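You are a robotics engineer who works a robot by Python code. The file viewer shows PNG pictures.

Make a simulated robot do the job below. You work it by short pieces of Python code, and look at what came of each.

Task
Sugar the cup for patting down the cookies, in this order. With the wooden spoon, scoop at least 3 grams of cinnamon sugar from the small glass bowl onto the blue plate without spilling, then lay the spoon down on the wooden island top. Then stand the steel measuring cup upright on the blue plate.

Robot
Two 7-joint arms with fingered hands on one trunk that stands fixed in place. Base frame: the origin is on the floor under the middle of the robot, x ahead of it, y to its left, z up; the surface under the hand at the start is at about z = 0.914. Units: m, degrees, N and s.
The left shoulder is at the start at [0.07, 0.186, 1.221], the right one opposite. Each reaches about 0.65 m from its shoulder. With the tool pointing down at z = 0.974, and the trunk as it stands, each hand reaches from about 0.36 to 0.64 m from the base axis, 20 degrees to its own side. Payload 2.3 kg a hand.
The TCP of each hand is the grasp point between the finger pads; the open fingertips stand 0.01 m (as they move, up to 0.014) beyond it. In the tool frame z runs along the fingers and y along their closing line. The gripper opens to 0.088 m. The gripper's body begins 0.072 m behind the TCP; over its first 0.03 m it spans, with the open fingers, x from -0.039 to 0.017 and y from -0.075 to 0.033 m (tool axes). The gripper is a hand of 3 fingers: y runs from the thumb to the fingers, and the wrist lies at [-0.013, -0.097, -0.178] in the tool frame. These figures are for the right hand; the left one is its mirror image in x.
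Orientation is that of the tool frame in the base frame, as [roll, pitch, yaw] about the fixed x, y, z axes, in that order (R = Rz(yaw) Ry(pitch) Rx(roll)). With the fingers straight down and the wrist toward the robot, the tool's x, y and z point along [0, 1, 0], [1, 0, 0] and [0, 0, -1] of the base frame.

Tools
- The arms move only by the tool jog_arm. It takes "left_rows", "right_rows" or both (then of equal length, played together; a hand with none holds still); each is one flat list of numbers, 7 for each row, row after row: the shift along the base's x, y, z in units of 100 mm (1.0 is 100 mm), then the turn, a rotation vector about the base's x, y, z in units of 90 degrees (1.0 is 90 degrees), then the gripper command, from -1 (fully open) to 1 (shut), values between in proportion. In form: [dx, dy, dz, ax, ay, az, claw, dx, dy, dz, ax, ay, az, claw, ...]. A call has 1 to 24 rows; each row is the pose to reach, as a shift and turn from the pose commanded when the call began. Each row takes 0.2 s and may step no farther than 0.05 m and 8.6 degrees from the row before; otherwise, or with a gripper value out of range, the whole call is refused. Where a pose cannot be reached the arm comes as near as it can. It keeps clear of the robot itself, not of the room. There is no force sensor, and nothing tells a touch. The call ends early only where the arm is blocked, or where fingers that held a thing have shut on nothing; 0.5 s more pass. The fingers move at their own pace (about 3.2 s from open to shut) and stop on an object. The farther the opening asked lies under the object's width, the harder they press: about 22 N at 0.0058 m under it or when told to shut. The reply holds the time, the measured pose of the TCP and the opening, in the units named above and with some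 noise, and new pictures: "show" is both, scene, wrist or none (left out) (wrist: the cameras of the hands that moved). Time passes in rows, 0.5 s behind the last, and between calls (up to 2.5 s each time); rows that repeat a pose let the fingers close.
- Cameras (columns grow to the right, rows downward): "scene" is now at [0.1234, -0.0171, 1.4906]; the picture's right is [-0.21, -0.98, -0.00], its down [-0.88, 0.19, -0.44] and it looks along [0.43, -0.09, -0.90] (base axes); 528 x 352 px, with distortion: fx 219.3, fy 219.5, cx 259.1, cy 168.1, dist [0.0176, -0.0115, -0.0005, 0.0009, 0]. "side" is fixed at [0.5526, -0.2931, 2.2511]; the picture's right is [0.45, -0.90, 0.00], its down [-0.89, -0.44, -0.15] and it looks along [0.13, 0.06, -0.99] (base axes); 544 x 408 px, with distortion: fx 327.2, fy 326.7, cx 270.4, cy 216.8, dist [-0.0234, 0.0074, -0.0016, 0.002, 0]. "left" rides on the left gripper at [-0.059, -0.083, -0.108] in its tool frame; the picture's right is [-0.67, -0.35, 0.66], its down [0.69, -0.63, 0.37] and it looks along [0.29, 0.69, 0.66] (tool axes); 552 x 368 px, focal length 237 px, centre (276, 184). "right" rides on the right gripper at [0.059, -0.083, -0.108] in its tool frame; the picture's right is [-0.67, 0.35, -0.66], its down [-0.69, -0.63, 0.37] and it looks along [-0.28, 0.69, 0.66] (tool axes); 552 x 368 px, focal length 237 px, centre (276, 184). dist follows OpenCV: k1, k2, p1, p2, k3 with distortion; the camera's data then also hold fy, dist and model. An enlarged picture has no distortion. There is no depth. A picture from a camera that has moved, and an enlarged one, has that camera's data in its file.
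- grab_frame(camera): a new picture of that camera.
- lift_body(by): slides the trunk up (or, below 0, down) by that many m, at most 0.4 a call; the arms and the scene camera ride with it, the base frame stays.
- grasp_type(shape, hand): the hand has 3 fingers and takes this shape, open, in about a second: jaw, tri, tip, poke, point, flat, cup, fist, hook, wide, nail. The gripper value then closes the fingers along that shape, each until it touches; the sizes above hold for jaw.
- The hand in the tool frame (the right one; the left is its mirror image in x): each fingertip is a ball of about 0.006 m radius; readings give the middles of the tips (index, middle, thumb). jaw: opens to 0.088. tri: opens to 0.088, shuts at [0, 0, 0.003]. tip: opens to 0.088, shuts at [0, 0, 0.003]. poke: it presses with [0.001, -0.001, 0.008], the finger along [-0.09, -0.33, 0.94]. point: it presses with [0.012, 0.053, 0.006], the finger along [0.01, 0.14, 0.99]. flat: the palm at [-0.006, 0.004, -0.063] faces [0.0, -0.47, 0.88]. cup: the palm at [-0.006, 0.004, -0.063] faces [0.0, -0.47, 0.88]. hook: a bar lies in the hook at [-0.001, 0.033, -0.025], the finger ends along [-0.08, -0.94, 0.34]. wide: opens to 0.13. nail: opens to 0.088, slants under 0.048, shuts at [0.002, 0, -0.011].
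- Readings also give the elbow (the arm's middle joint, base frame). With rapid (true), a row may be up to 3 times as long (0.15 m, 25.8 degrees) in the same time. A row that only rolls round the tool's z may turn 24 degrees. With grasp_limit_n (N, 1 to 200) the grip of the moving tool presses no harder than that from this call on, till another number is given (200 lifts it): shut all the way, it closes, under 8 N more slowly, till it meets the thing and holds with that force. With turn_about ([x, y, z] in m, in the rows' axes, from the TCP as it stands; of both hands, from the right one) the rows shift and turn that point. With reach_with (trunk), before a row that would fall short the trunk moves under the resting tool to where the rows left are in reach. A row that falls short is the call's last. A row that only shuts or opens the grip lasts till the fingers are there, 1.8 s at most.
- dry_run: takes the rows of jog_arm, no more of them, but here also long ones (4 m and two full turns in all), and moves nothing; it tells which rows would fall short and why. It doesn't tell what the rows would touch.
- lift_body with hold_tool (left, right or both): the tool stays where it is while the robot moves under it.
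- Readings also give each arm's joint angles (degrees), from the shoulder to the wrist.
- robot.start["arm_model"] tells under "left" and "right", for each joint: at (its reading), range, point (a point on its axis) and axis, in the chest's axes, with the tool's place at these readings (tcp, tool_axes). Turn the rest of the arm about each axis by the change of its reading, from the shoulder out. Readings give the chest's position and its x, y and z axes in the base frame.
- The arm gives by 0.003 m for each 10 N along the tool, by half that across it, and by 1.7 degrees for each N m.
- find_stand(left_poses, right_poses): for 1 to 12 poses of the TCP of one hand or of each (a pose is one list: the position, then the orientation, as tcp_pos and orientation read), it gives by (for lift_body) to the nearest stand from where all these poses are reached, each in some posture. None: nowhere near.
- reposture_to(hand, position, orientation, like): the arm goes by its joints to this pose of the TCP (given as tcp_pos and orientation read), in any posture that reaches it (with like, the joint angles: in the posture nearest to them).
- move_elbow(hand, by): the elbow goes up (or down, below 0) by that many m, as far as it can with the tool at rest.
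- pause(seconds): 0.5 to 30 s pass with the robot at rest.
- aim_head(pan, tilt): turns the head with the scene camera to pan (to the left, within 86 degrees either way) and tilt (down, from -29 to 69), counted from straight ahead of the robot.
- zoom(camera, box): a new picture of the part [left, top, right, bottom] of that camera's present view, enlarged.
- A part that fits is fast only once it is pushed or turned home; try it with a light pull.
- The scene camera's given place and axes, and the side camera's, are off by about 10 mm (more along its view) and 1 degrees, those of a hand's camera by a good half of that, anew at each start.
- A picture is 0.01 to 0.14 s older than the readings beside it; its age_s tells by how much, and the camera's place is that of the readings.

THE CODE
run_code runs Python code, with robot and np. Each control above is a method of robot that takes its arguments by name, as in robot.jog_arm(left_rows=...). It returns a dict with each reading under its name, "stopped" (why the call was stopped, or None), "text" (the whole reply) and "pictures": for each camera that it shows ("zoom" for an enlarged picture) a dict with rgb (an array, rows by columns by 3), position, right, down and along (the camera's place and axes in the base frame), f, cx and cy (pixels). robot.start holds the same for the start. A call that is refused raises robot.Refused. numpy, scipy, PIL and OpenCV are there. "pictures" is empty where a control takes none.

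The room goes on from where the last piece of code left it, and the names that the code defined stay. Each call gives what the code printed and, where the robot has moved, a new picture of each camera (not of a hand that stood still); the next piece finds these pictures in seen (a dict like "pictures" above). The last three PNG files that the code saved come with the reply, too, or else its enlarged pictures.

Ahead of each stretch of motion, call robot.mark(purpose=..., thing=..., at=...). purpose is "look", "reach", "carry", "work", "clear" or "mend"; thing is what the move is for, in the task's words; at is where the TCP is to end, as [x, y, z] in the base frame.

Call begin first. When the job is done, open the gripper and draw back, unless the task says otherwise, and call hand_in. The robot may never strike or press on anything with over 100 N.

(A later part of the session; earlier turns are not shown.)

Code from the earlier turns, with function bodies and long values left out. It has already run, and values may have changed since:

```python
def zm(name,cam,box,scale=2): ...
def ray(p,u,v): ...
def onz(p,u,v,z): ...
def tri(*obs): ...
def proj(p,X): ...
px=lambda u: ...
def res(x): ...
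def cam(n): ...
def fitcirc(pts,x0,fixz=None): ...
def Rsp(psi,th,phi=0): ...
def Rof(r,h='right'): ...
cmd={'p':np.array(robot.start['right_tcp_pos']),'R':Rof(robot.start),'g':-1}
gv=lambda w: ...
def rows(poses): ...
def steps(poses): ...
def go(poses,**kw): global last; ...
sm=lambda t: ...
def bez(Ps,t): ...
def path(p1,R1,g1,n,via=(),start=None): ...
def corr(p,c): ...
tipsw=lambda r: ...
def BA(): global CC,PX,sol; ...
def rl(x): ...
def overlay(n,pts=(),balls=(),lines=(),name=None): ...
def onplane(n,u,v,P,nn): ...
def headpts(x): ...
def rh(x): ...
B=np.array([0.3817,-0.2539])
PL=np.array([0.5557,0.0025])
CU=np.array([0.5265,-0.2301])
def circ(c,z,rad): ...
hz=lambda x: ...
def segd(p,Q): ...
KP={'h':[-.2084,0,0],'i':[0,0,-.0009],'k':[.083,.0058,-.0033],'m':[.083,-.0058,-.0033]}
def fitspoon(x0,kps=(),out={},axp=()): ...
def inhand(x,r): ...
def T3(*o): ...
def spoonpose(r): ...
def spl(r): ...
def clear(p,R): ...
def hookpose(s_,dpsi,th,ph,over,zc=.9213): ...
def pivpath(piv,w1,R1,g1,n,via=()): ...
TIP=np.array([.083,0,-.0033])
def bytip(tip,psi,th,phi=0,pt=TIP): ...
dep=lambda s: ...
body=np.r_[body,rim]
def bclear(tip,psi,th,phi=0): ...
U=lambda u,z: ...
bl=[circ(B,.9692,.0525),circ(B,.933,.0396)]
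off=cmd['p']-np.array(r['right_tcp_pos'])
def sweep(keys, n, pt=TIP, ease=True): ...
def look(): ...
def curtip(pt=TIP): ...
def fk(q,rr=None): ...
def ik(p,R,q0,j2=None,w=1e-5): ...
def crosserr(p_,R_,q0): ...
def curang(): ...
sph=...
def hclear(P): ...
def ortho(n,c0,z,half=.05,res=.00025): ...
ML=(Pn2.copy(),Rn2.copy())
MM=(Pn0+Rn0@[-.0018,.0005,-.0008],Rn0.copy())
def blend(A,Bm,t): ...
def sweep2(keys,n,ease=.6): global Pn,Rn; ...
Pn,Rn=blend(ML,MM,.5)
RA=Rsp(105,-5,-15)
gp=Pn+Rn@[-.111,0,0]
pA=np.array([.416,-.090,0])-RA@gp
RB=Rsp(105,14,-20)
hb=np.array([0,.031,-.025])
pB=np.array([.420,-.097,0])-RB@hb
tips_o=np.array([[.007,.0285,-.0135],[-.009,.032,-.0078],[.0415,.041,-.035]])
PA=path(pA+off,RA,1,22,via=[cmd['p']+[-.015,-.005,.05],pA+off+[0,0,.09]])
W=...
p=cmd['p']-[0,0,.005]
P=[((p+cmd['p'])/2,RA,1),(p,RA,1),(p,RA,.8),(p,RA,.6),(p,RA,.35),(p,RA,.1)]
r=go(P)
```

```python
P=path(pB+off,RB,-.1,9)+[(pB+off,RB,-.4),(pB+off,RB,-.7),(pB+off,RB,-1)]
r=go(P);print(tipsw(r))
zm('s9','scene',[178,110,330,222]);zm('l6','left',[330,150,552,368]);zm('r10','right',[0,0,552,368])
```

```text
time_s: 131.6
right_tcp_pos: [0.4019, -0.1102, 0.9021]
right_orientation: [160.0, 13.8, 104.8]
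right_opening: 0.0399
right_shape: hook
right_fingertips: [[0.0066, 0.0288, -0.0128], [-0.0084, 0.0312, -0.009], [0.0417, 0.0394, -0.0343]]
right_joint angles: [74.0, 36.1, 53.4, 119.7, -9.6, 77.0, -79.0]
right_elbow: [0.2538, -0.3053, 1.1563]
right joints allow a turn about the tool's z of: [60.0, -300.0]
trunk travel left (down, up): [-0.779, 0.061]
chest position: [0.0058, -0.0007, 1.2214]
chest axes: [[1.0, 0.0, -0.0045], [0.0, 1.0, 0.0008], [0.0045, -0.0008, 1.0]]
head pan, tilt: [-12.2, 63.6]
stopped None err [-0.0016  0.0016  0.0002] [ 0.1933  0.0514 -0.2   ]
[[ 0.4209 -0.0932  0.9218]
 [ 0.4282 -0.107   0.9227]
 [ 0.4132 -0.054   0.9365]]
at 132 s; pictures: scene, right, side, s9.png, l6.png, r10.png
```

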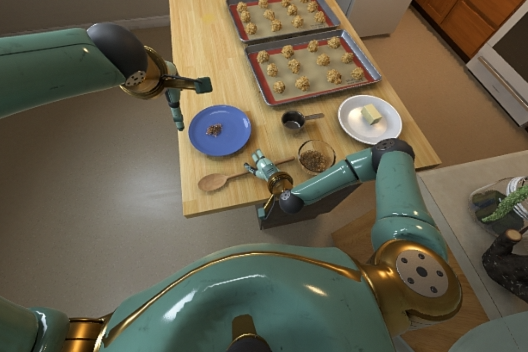

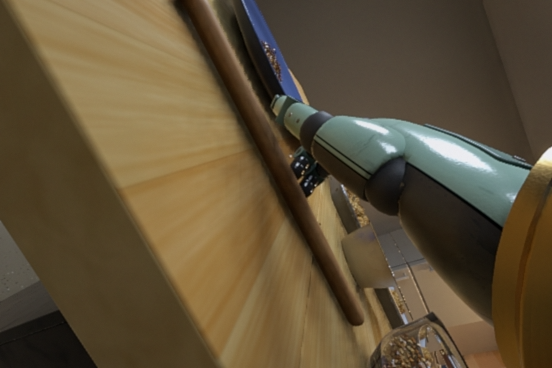

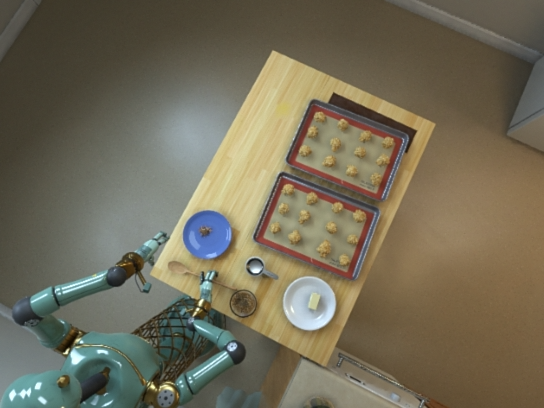

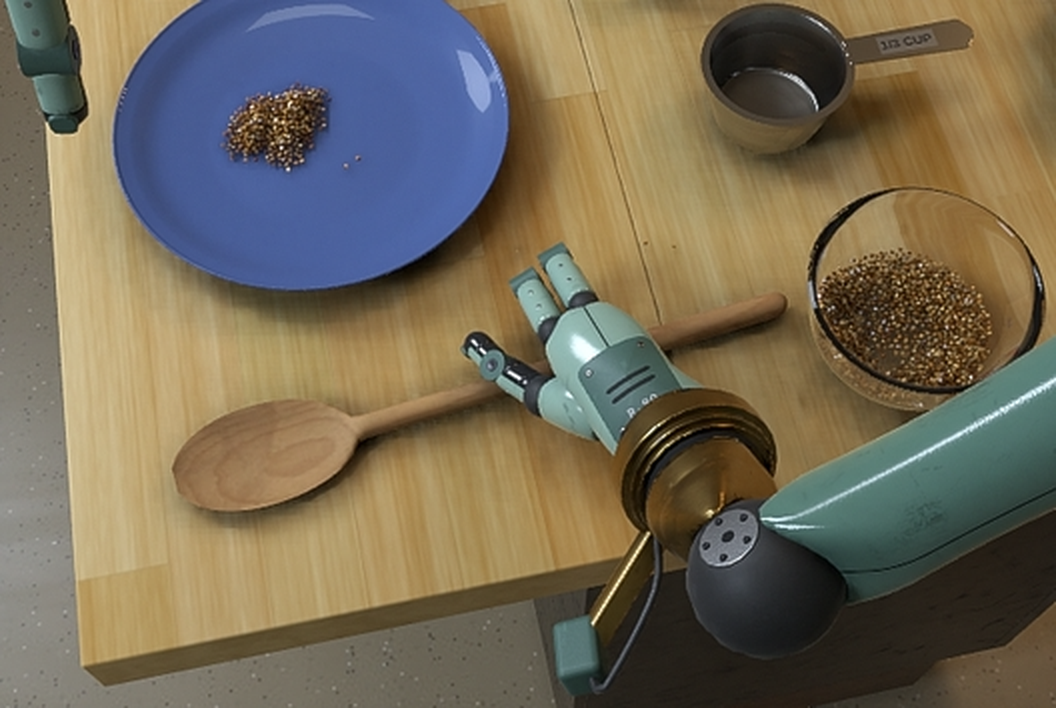

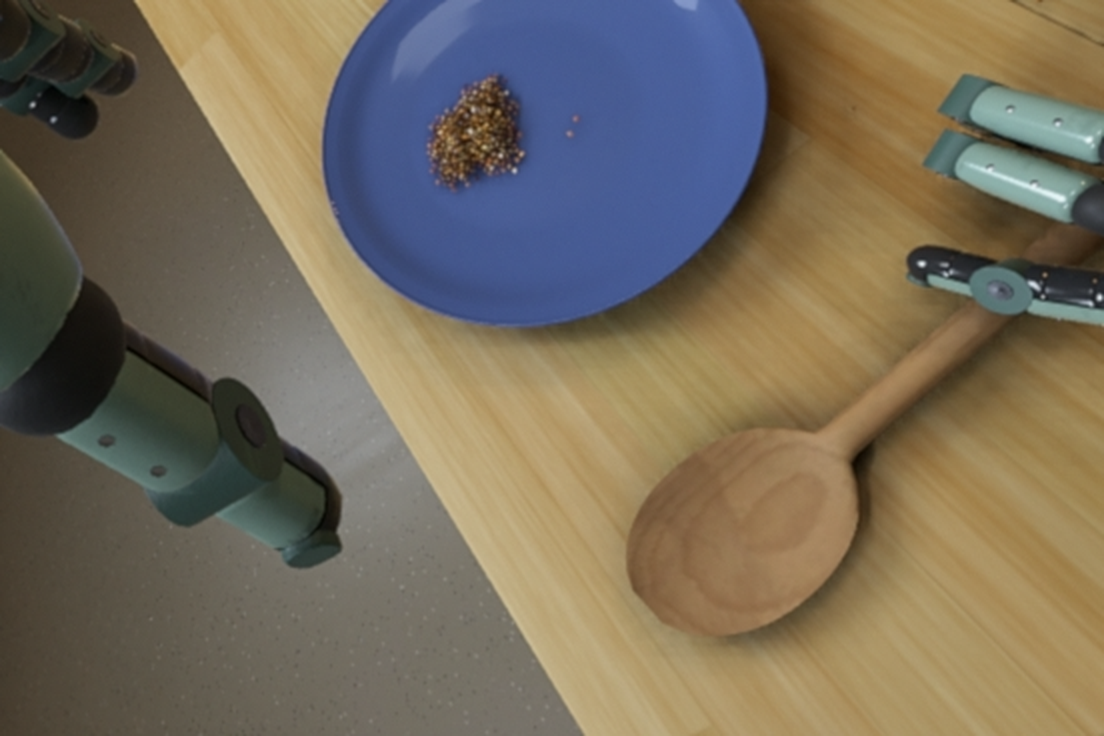

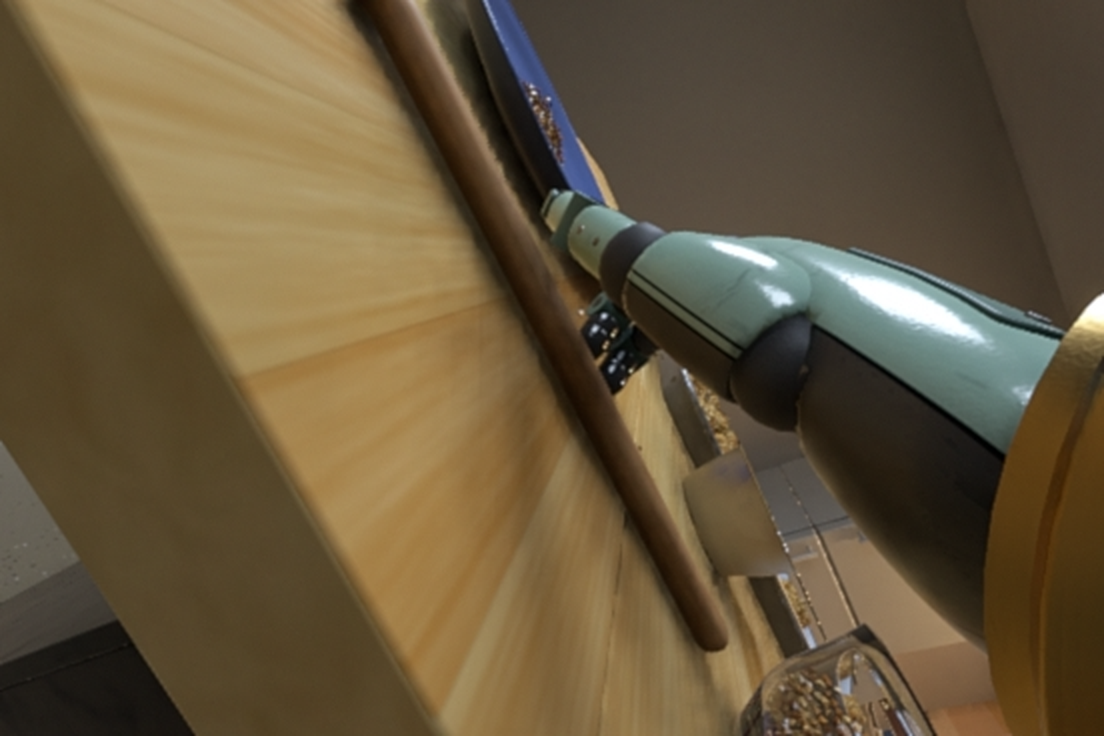

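```python
RC=Rsp(90,0,0)
pc=np.array([CU[0],CU[1]+.002,.992])
P=path(pc+off,RC,-1,14,via=[cmd['p']+[.012,0,.08],pc+[-.03,.03,.005]]);print(steps(P))
for p_,R_,_ in P[::2]:print((p_-off+tips_o@R_.T)[1],p_+R_@sph['cam'][0])
robot.mark(purpose='reach',thing='steel measuring cup',at=[float(CU[0]),float(CU[1]),.946])
r=go(P)
r=robot.grasp_type(shape='wide',hand='right');cmd['g']=-1
print('\n'.join(l for l in r['text'].split('\n') if not l.startswith('left')))
T=tipsw(r);cl_=[circ(CU,.9532,.0383),circ(CU,.914,.031)]
zm('r10','right',[0,0,552,368]);overlay('r10',balls=T,lines=cl_);zm('s9','scene',[260,85,350,150]);overlay('s9',balls=T,lines=cl_);zm('t7','side',[230,240,290,295]);overlay('t7',balls=T,lines=cl_)
```

```text
(np.float64(0.024490821730184558), np.float64(3.1727275536480906))
[ 0.4305 -0.1076  0.9258] [ 0.262  -0.0677  0.9674]
[ 0.4377 -0.1122  0.947 ] [ 0.2723 -0.068   0.9961]
[ 0.4571 -0.1294  0.9739] [ 0.2979 -0.0786  1.0354]
[ 0.488  -0.1605  0.9938] [ 0.3378 -0.1028  1.0698]
[ 0.521  -0.1957  1.0023] [ 0.3813 -0.1322  1.0923]
[ 0.5454 -0.2225  1.0025] [ 0.4155 -0.1552  1.1037]
[ 0.5571 -0.2355  1.0002] [ 0.4335 -0.1663  1.1079]
time_s: 135.2
right_tcp_pos: [0.5267, -0.2285, 0.9924]
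right_orientation: [-179.8, -0.2, 90.1]
right_opening: 0.0399
right_shape: hook
right_fingertips: [[0.0066, 0.0288, -0.0128], [-0.0084, 0.0312, -0.009], [0.0408, 0.0394, -0.0352]]
right_joint angles: [100.9, 44.4, 59.9, 82.3, 70.9, 41.0, -128.0]
right_elbow: [0.247, -0.3334, 1.2428]
right joints allow a turn about the tool's z of: [80.0, -10.0]
trunk travel left (down, up): [-0.779, 0.061]
chest position: [0.0064, -0.0023, 1.2219]
chest axes: [[1.0, 0.0, -0.0052], [0.0, 1.0, 0.0015], [0.0052, -0.0015, 1.0]]
head pan, tilt: [-12.2, 63.6]
stopped None err [-0.0011  0.0011  0.0011] [0.1998 0.2002 0.1003]
time_s: 136.1
right_tcp_pos: [0.5266, -0.2285, 0.9924]
right_orientation: [-179.8, -0.2, 90.1]
right_opening: 0.1088
right_shape: wide
right_fingertips: [[0.0047, 0.0698, -0.0123], [-0.0093, 0.0659, -0.0101], [0.0071, -0.0655, -0.0083]]
right_joint angles: [100.9, 44.4, 59.9, 82.3, 70.9, 41.0, -128.0]
right_elbow: [0.247, -0.3334, 1.2428]
trunk travel left (down, up): [-0.779, 0.061]
chest position: [0.0064, -0.0022, 1.2219]
chest axes: [[1.0, 0.0, -0.0052], [0.0, 1.0, 0.0015], [0.0052, -0.0015, 1.0]]
head pan, tilt: [-12.2, 63.6]
at 136 s; pictures: scene, right, side, r10.png, s9.png, t7.png
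```

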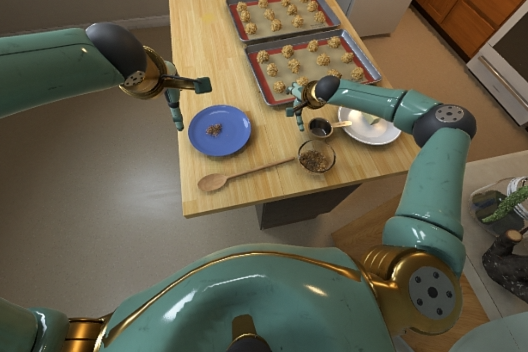

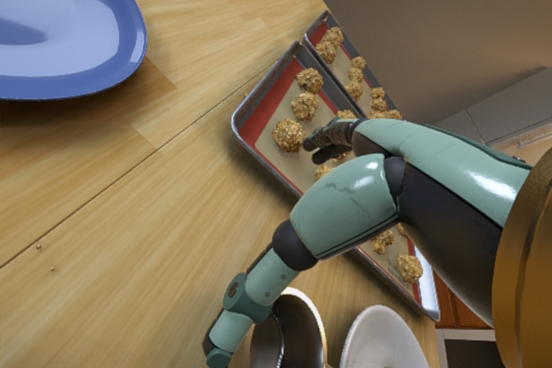

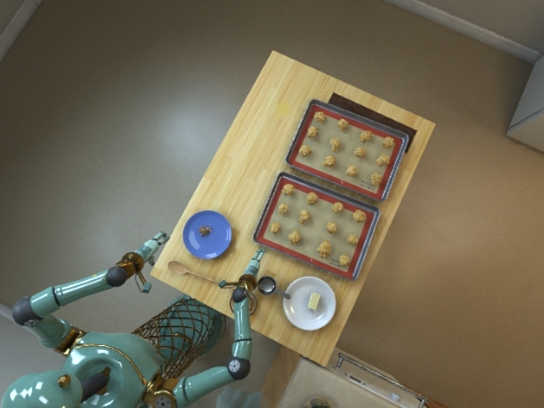

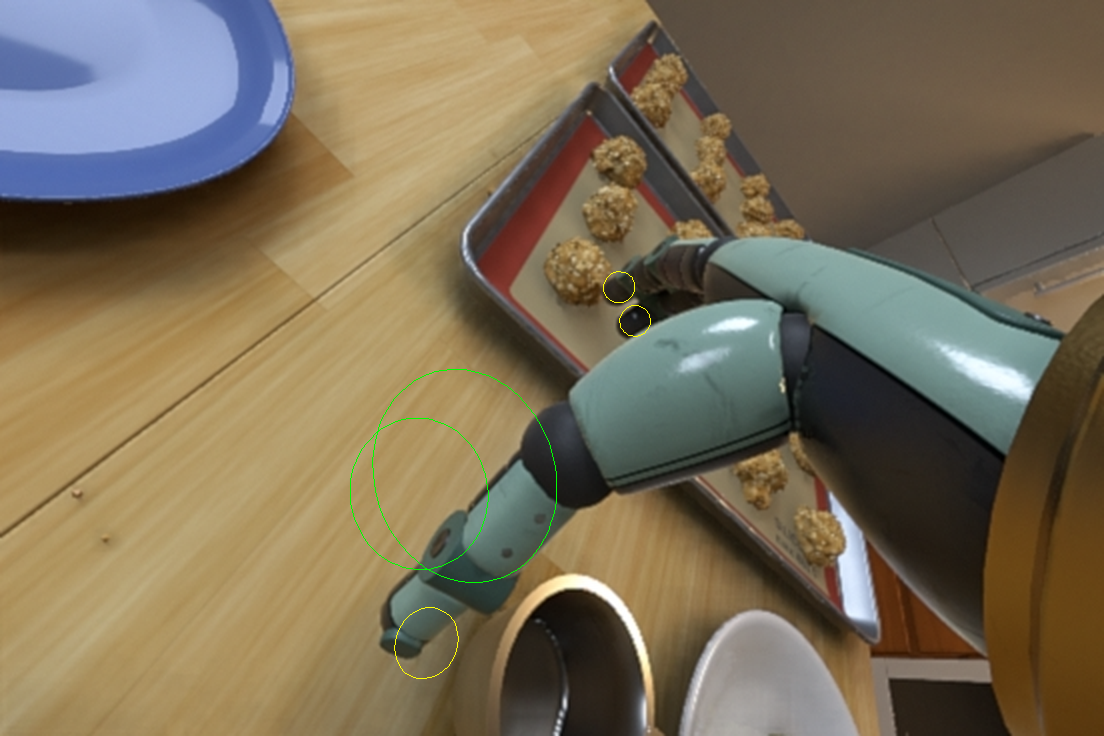

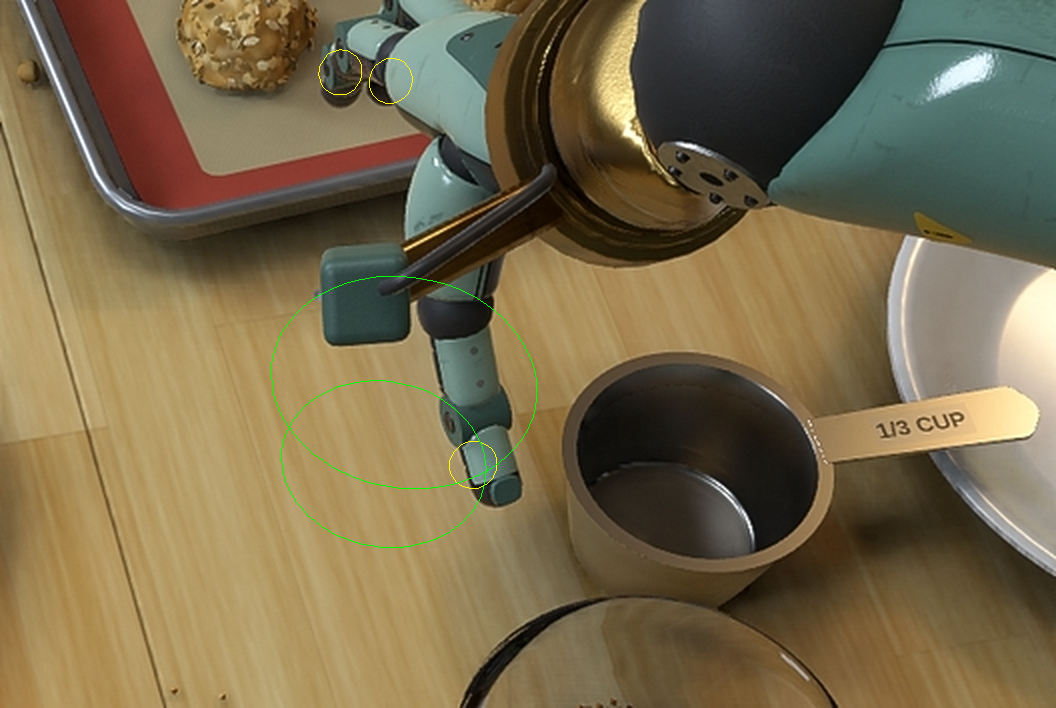

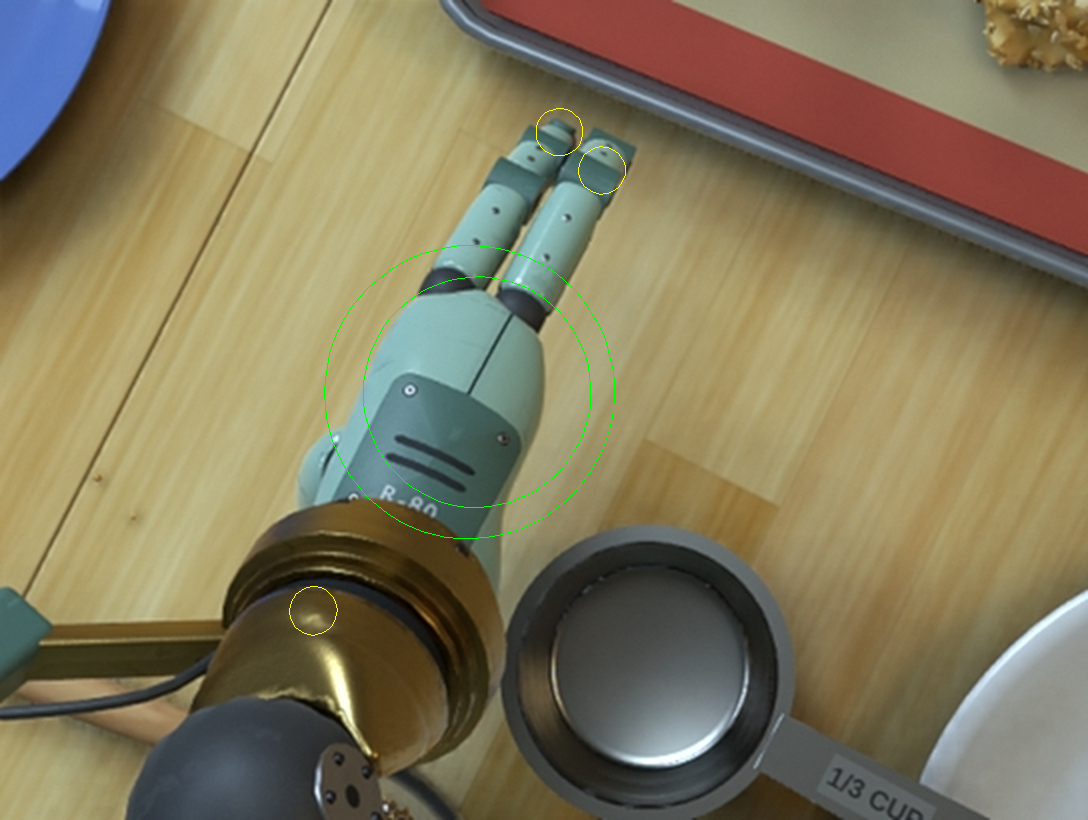

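```python
zm('s9','scene',[295,100,385,180]);overlay('s9',lines=bl[:1],balls=tipsw(r));zm('t7','side',[228,262,308,322]);overlay('t7',lines=bl[:1]);zm('r10','right',[170,240,400,368])
```

```text
at 136 s; pictures: s9.png, t7.png, r10.png
```

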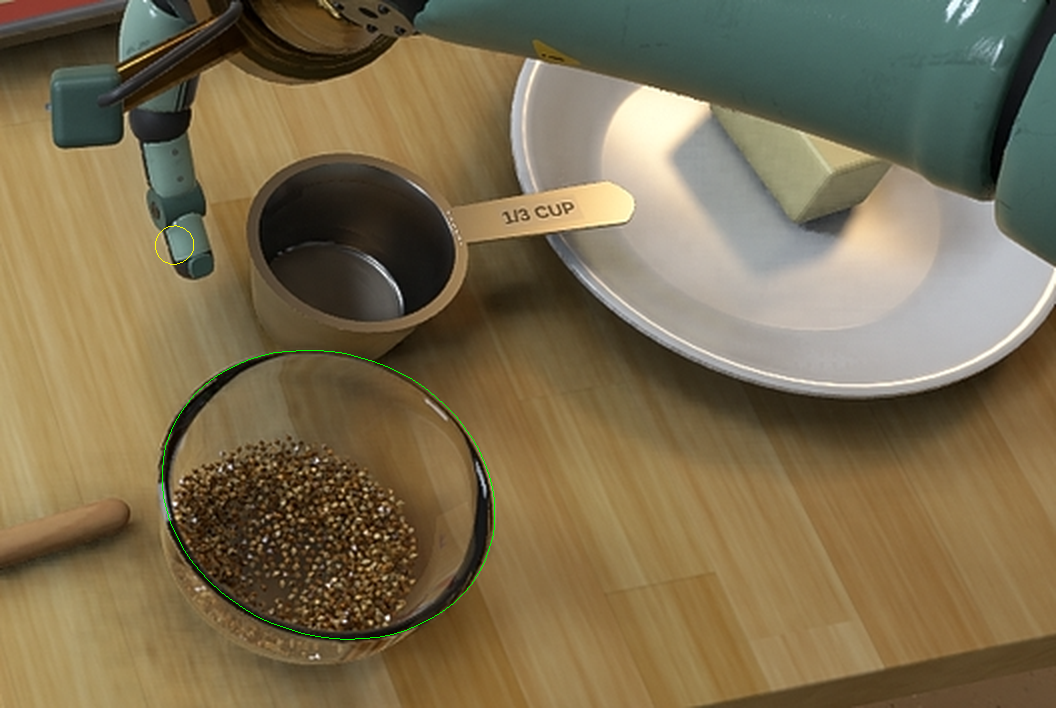

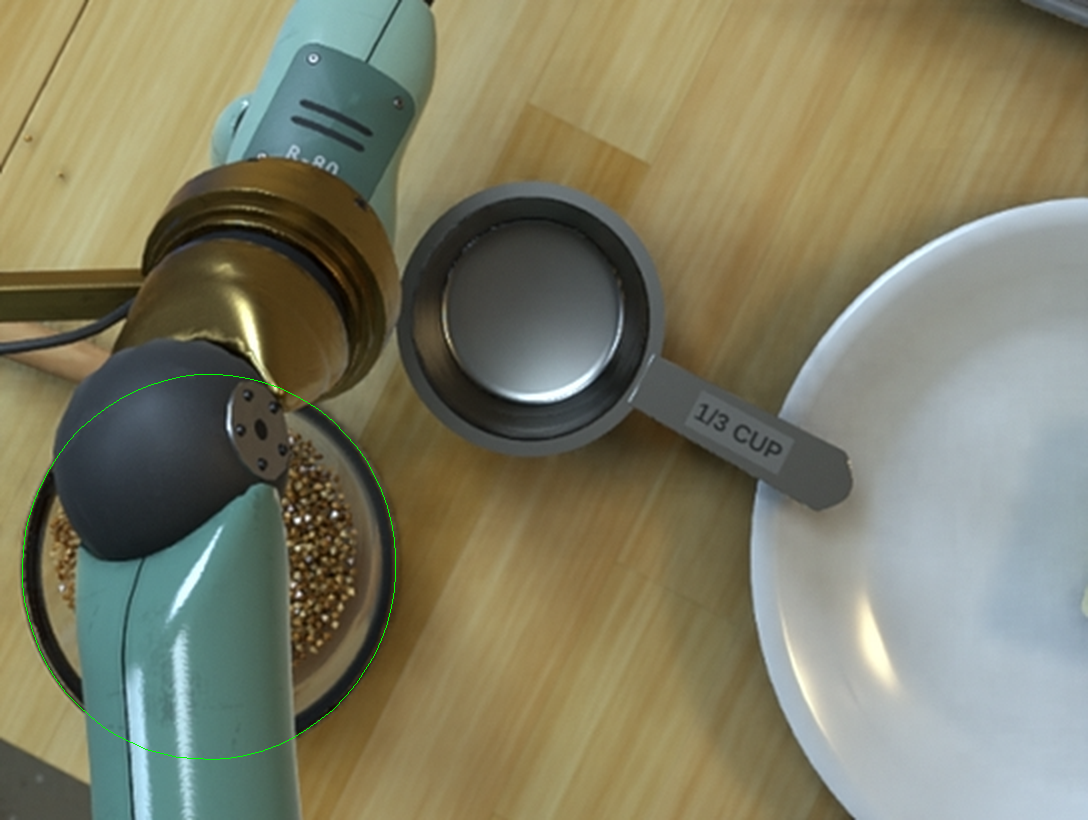

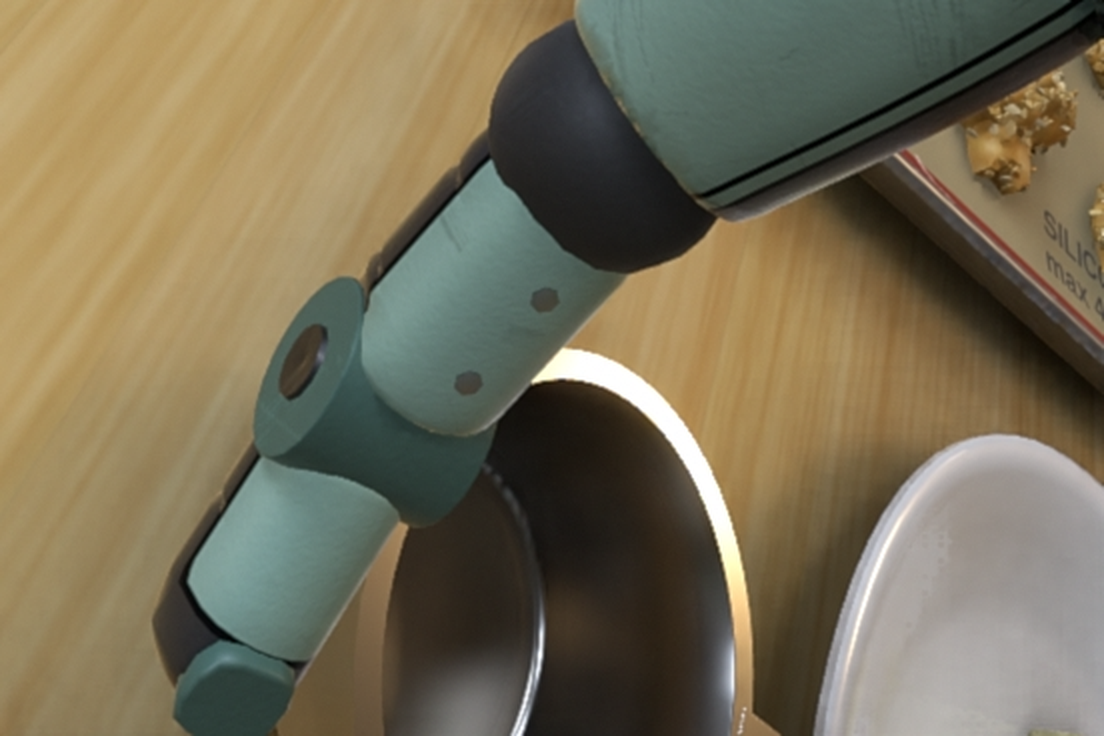

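```python
cup2={'s9':[(247,235),(345,153),(467,255),(375,333),(280,172),(420,175),(445,305),(290,305)],'t7':[(398,320),(530,181),(665,315),(535,456),(437,221),(625,220),(437,416),(600,436)]}
c=fitcirc(cup2,[.48,-.3,.953,.038]);print(c);print(fitcirc(cup2,[.48,-.3,.953,.038],fixz=.9532))
print(fitcirc(dict(cup2,r10=[(570,348),(640,377),(700,452),(735,550),(751,670)]),[.48,-.3,.953,.038]))
CU2=c[0][:2];h=tri((cam('s9'),px(635),px(203)),(cam('t7'),px(848),px(494)));print(h,np.degrees(np.arctan2(*(h[0][:2]-CU2)[::-1])))
for ps in (90,100,105,110,120):
    y=Rsp(ps,0)[:2,1]
    print(ps,[round(np.linalg.norm(CU2-y*d-B)-.0525-.008,3) for d in(.045,.055,.06)])
zm('t0b','side',[170,160,390,370]);zm('s0b','scene',[170,20,440,230])
```

```text
(array([ 0.4822, -0.3045,  0.953 ,  0.0384]), np.float64(0.0007548251891637617), np.float64(0.0003882692892644091))
(array([ 0.4822, -0.3045,  0.953 ,  0.0384]), np.float64(0.00077639855212637), np.float64(0.0003920415270966767))
(array([ 0.4824, -0.3043,  0.9548,  0.0388]), np.float64(0.001961498175215126), np.float64(0.0011382763014905308))
(array([ 0.478 , -0.4074,  0.9521]), [np.float64(0.0004), np.float64(0.0004)]) -92.33697865769996
90 [np.float64(0.015), np.float64(0.008), np.float64(0.004)]
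100 [np.float64(0.021), np.float64(0.015), np.float64(0.013)]
105 [np.float64(0.024), np.float64(0.02), np.float64(0.018)]
110 [np.float64(0.028), np.float64(0.024), np.float64(0.023)]
120 [np.float64(0.035), np.float64(0.034), np.float64(0.034)]
at 136 s; pictures: t0b.png, s0b.png
```

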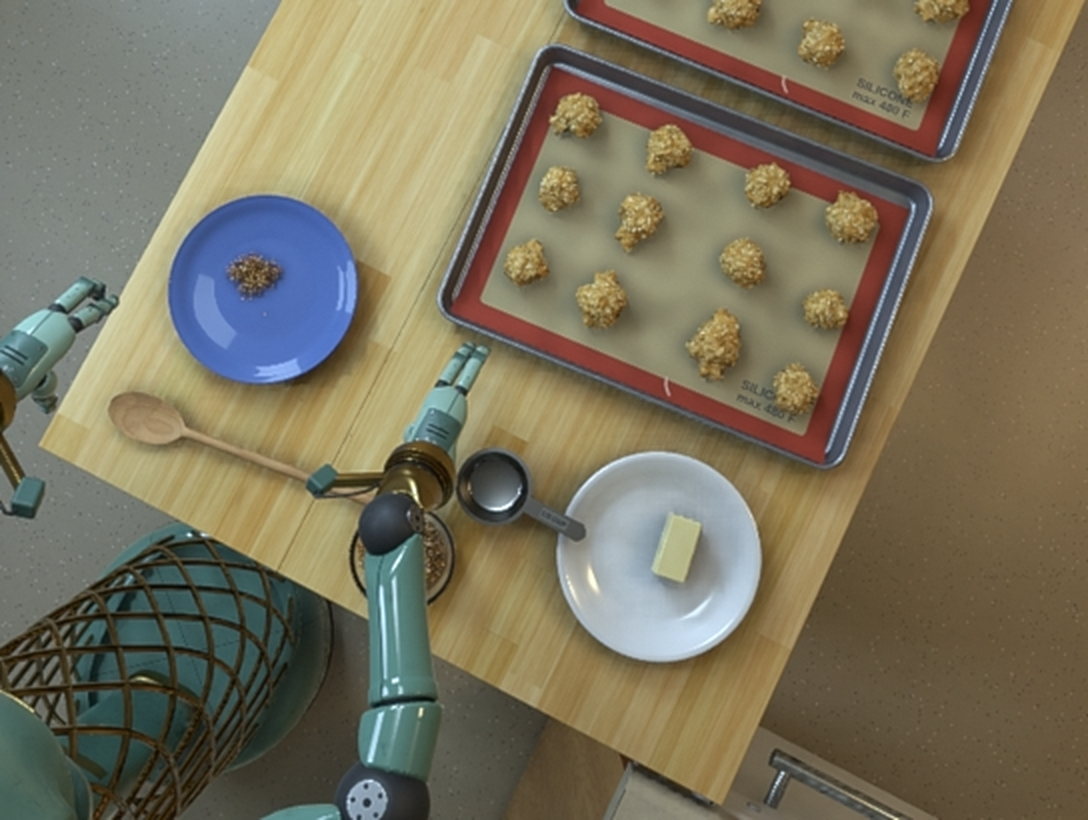

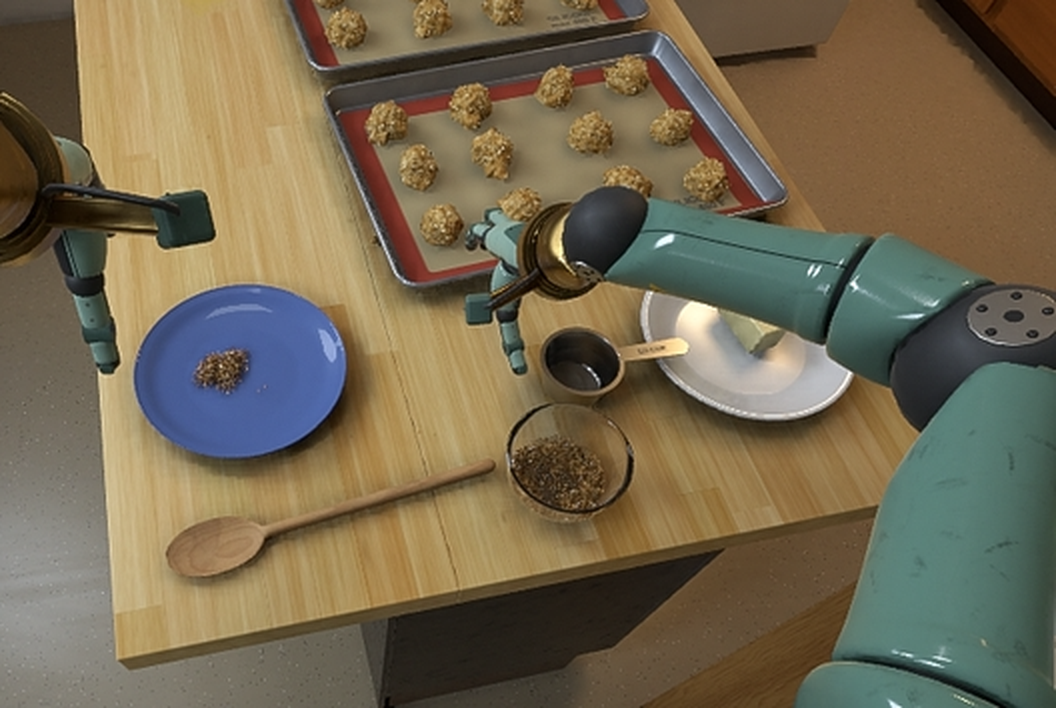

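```python
RC=Rsp(103,0,0);gw=lambda w:float(1-2*w/.13)
gc=np.array([*CU2,.945])+RC@[.0015,0,0]
pre=gc+[0,0,.028]
PLc=np.array([*(PL+.023*np.array([-.43,-.9])),.951])+RC@[.0015,0,0]
P=path(pre+off,RC,gw(.100),8,via=[pre+[.005,.008,.02]])
print(robot.dry_run(right_rows=rows(P+[(gc+off,RC,0),(gc+off+[0,0,.07],RC,0),(PLc+off+[0,0,.05],RC,0),(PLc+off,RC,0),(PLc+off+[-.03,-.08,.11],RC,0)]))['text'])
robot.mark(purpose='reach',thing='steel measuring cup',at=gc.tolist())
r=go(P)
T=tipsw(r);cl_=[circ(CU2,.9532,.0383)]
zm('r10','right',[100,100,400,368]);overlay('r10',balls=T,lines=cl_);zm('s9','scene',[285,85,385,175]);overlay('s9',balls=T,lines=cl_);zm('t7','side',[235,255,300,315]);overlay('t7',balls=T,lines=cl_)
```

```text
every row is in reach
right fingertips at the last pose, as now bent (base frame): [[0.583, -0.076, 1.073], [0.587, -0.089, 1.071], [0.446, -0.11, 1.072]]
time_s: 139.2
right_tcp_pos: [0.4827, -0.3031, 0.9726]
right_orientation: [179.9, -0.1, 102.9]
right_opening: 0.0992
right_shape: wide
right_fingertips: [[0.0044, 0.0553, -0.0016], [-0.0087, 0.0565, 0.0], [-0.0002, -0.0566, -0.0018]]
right_joint angles: [100.5, 62.8, 57.8, 85.7, 88.3, 30.9, -166.9]
right_elbow: [0.1892, -0.3828, 1.2319]
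right joints allow a turn about the tool's z of: [0.0, 0.0]
trunk travel left (down, up): [-0.779, 0.061]
chest position: [0.0059, -0.0028, 1.2208]
chest axes: [[1.0, 0.0, -0.0048], [0.0, 1.0, 0.0022], [0.0048, -0.0022, 1.0]]
head pan, tilt: [-12.2, 63.6]
stopped None err [-0.0005  0.0015  0.0003] [ 0.1199 -0.075  -0.1001]
at 139 s; pictures: scene, right, side, r10.png, s9.png, t7.png
```

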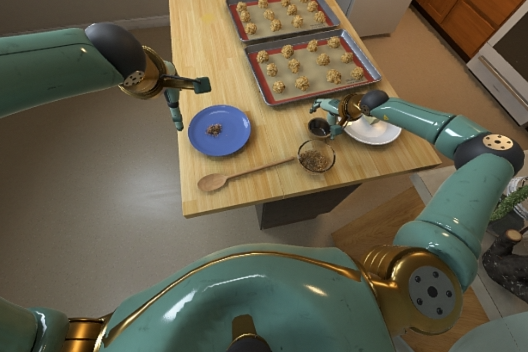

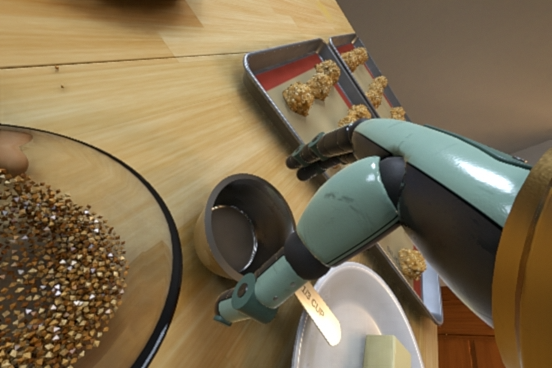

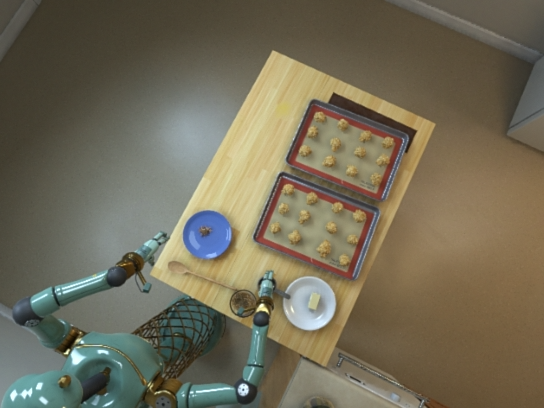

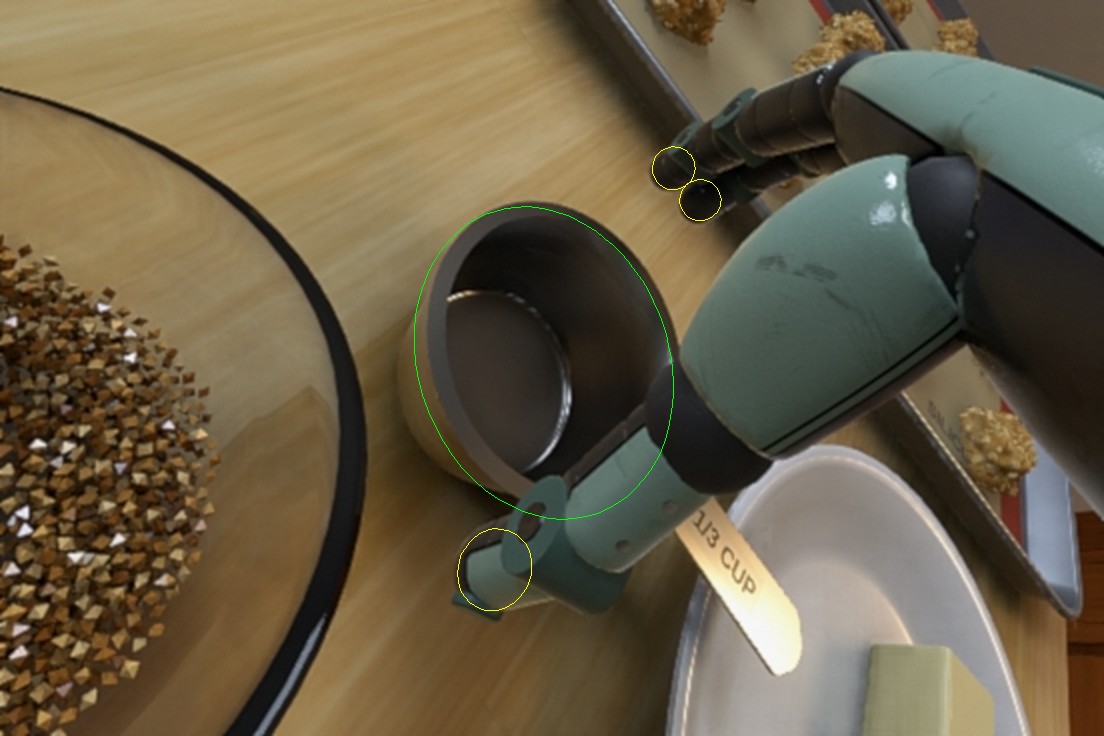

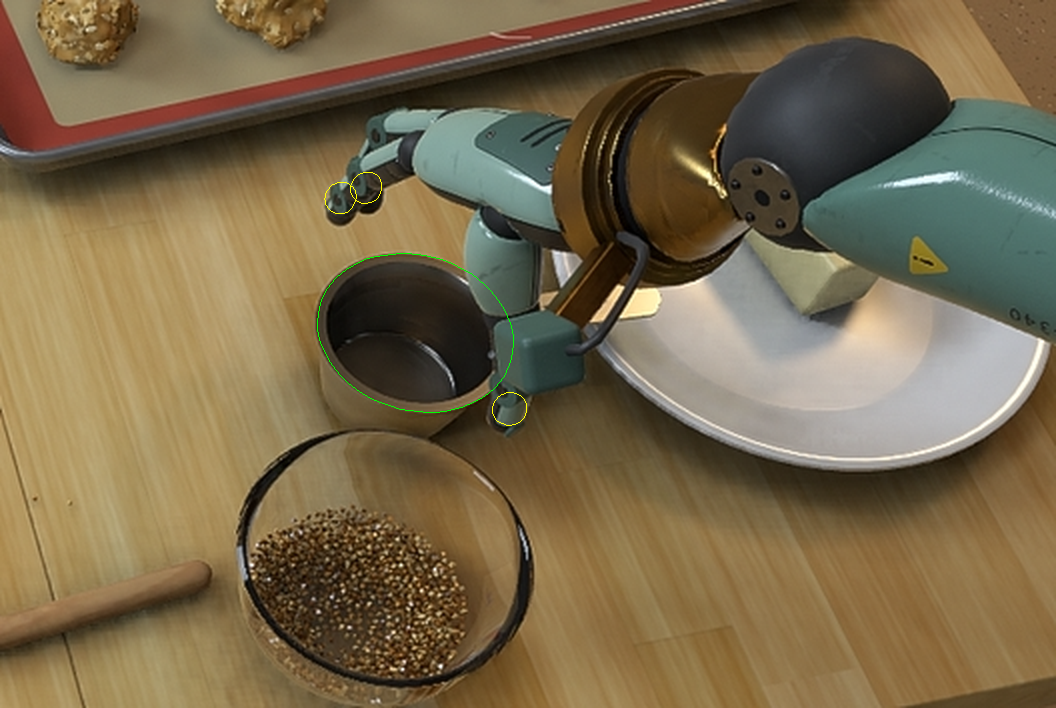

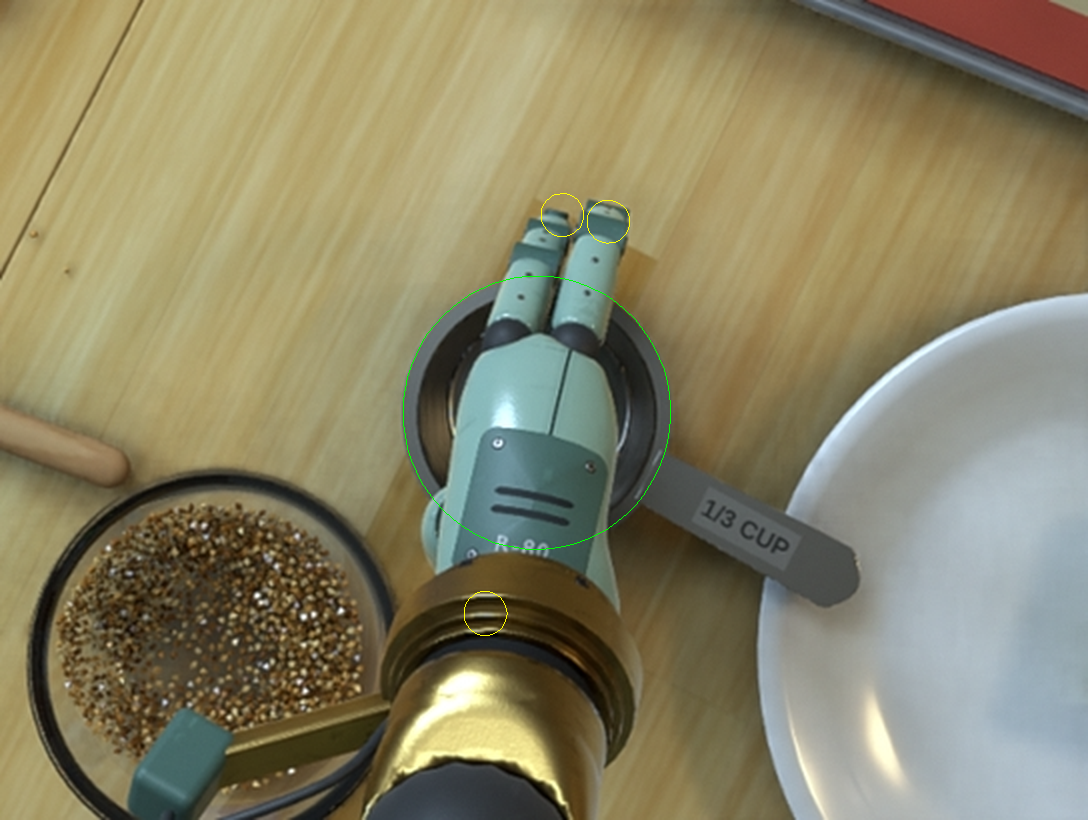

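```python
gc2=gc+[.001,-.0015,0];RC=Rsp(101,0,0)
P=path(gc2+off,RC,gw(.094),6)
t=robot.dry_run(right_rows=rows(P))['text'];print(t)
if t.startswith('every'):
    r=go(P+[(gc2+off,RC,gw(.084)),(gc2+off,RC,1),(gc2+off,RC,1)],grasp_limit_n=12)
T=tipsw(r)
zm('r10','right',[100,100,400,368]);overlay('r10',balls=T,lines=cl_);zm('s9','scene',[285,95,375,175]);overlay('s9',balls=T,lines=cl_);zm('t7','side',[235,255,300,315]);overlay('t7',balls=T,lines=cl_)
```

```text
every row is in reach
right fingertips at the last pose, as now bent (base frame): [[0.536, -0.289, 0.945], [0.54, -0.302, 0.944], [0.428, -0.315, 0.946]]
time_s: 143.4
right_tcp_pos: [0.4834, -0.305, 0.9435]
right_orientation: [-179.9, -0.1, 101.0]
right_opening: 0.0736
right_shape: wide
right_fingertips: [[0.0048, 0.0388, 0.005], [-0.0101, 0.034, 0.0036], [0.0, -0.0409, 0.0035]]
right_joint angles: [95.8, 60.2, 56.0, 82.4, 85.5, 25.5, -162.6]
right_elbow: [0.201, -0.3747, 1.2224]
right joints allow a turn about the tool's z of: [0.0, 0.0]
trunk travel left (down, up): [-0.779, 0.061]
chest position: [0.0058, -0.0027, 1.2208]
chest axes: [[1.0, 0.0, -0.0048], [0.0, 1.0, 0.002], [0.0048, -0.002, 1.0]]
head pan, tilt: [-12.2, 63.6]
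stopped None err [-0.0008  0.0011 -0.0008] [0.0791 0.1172 0.0001]
at 143 s; pictures: scene, right, side, r10.png, s9.png, t7.png
```

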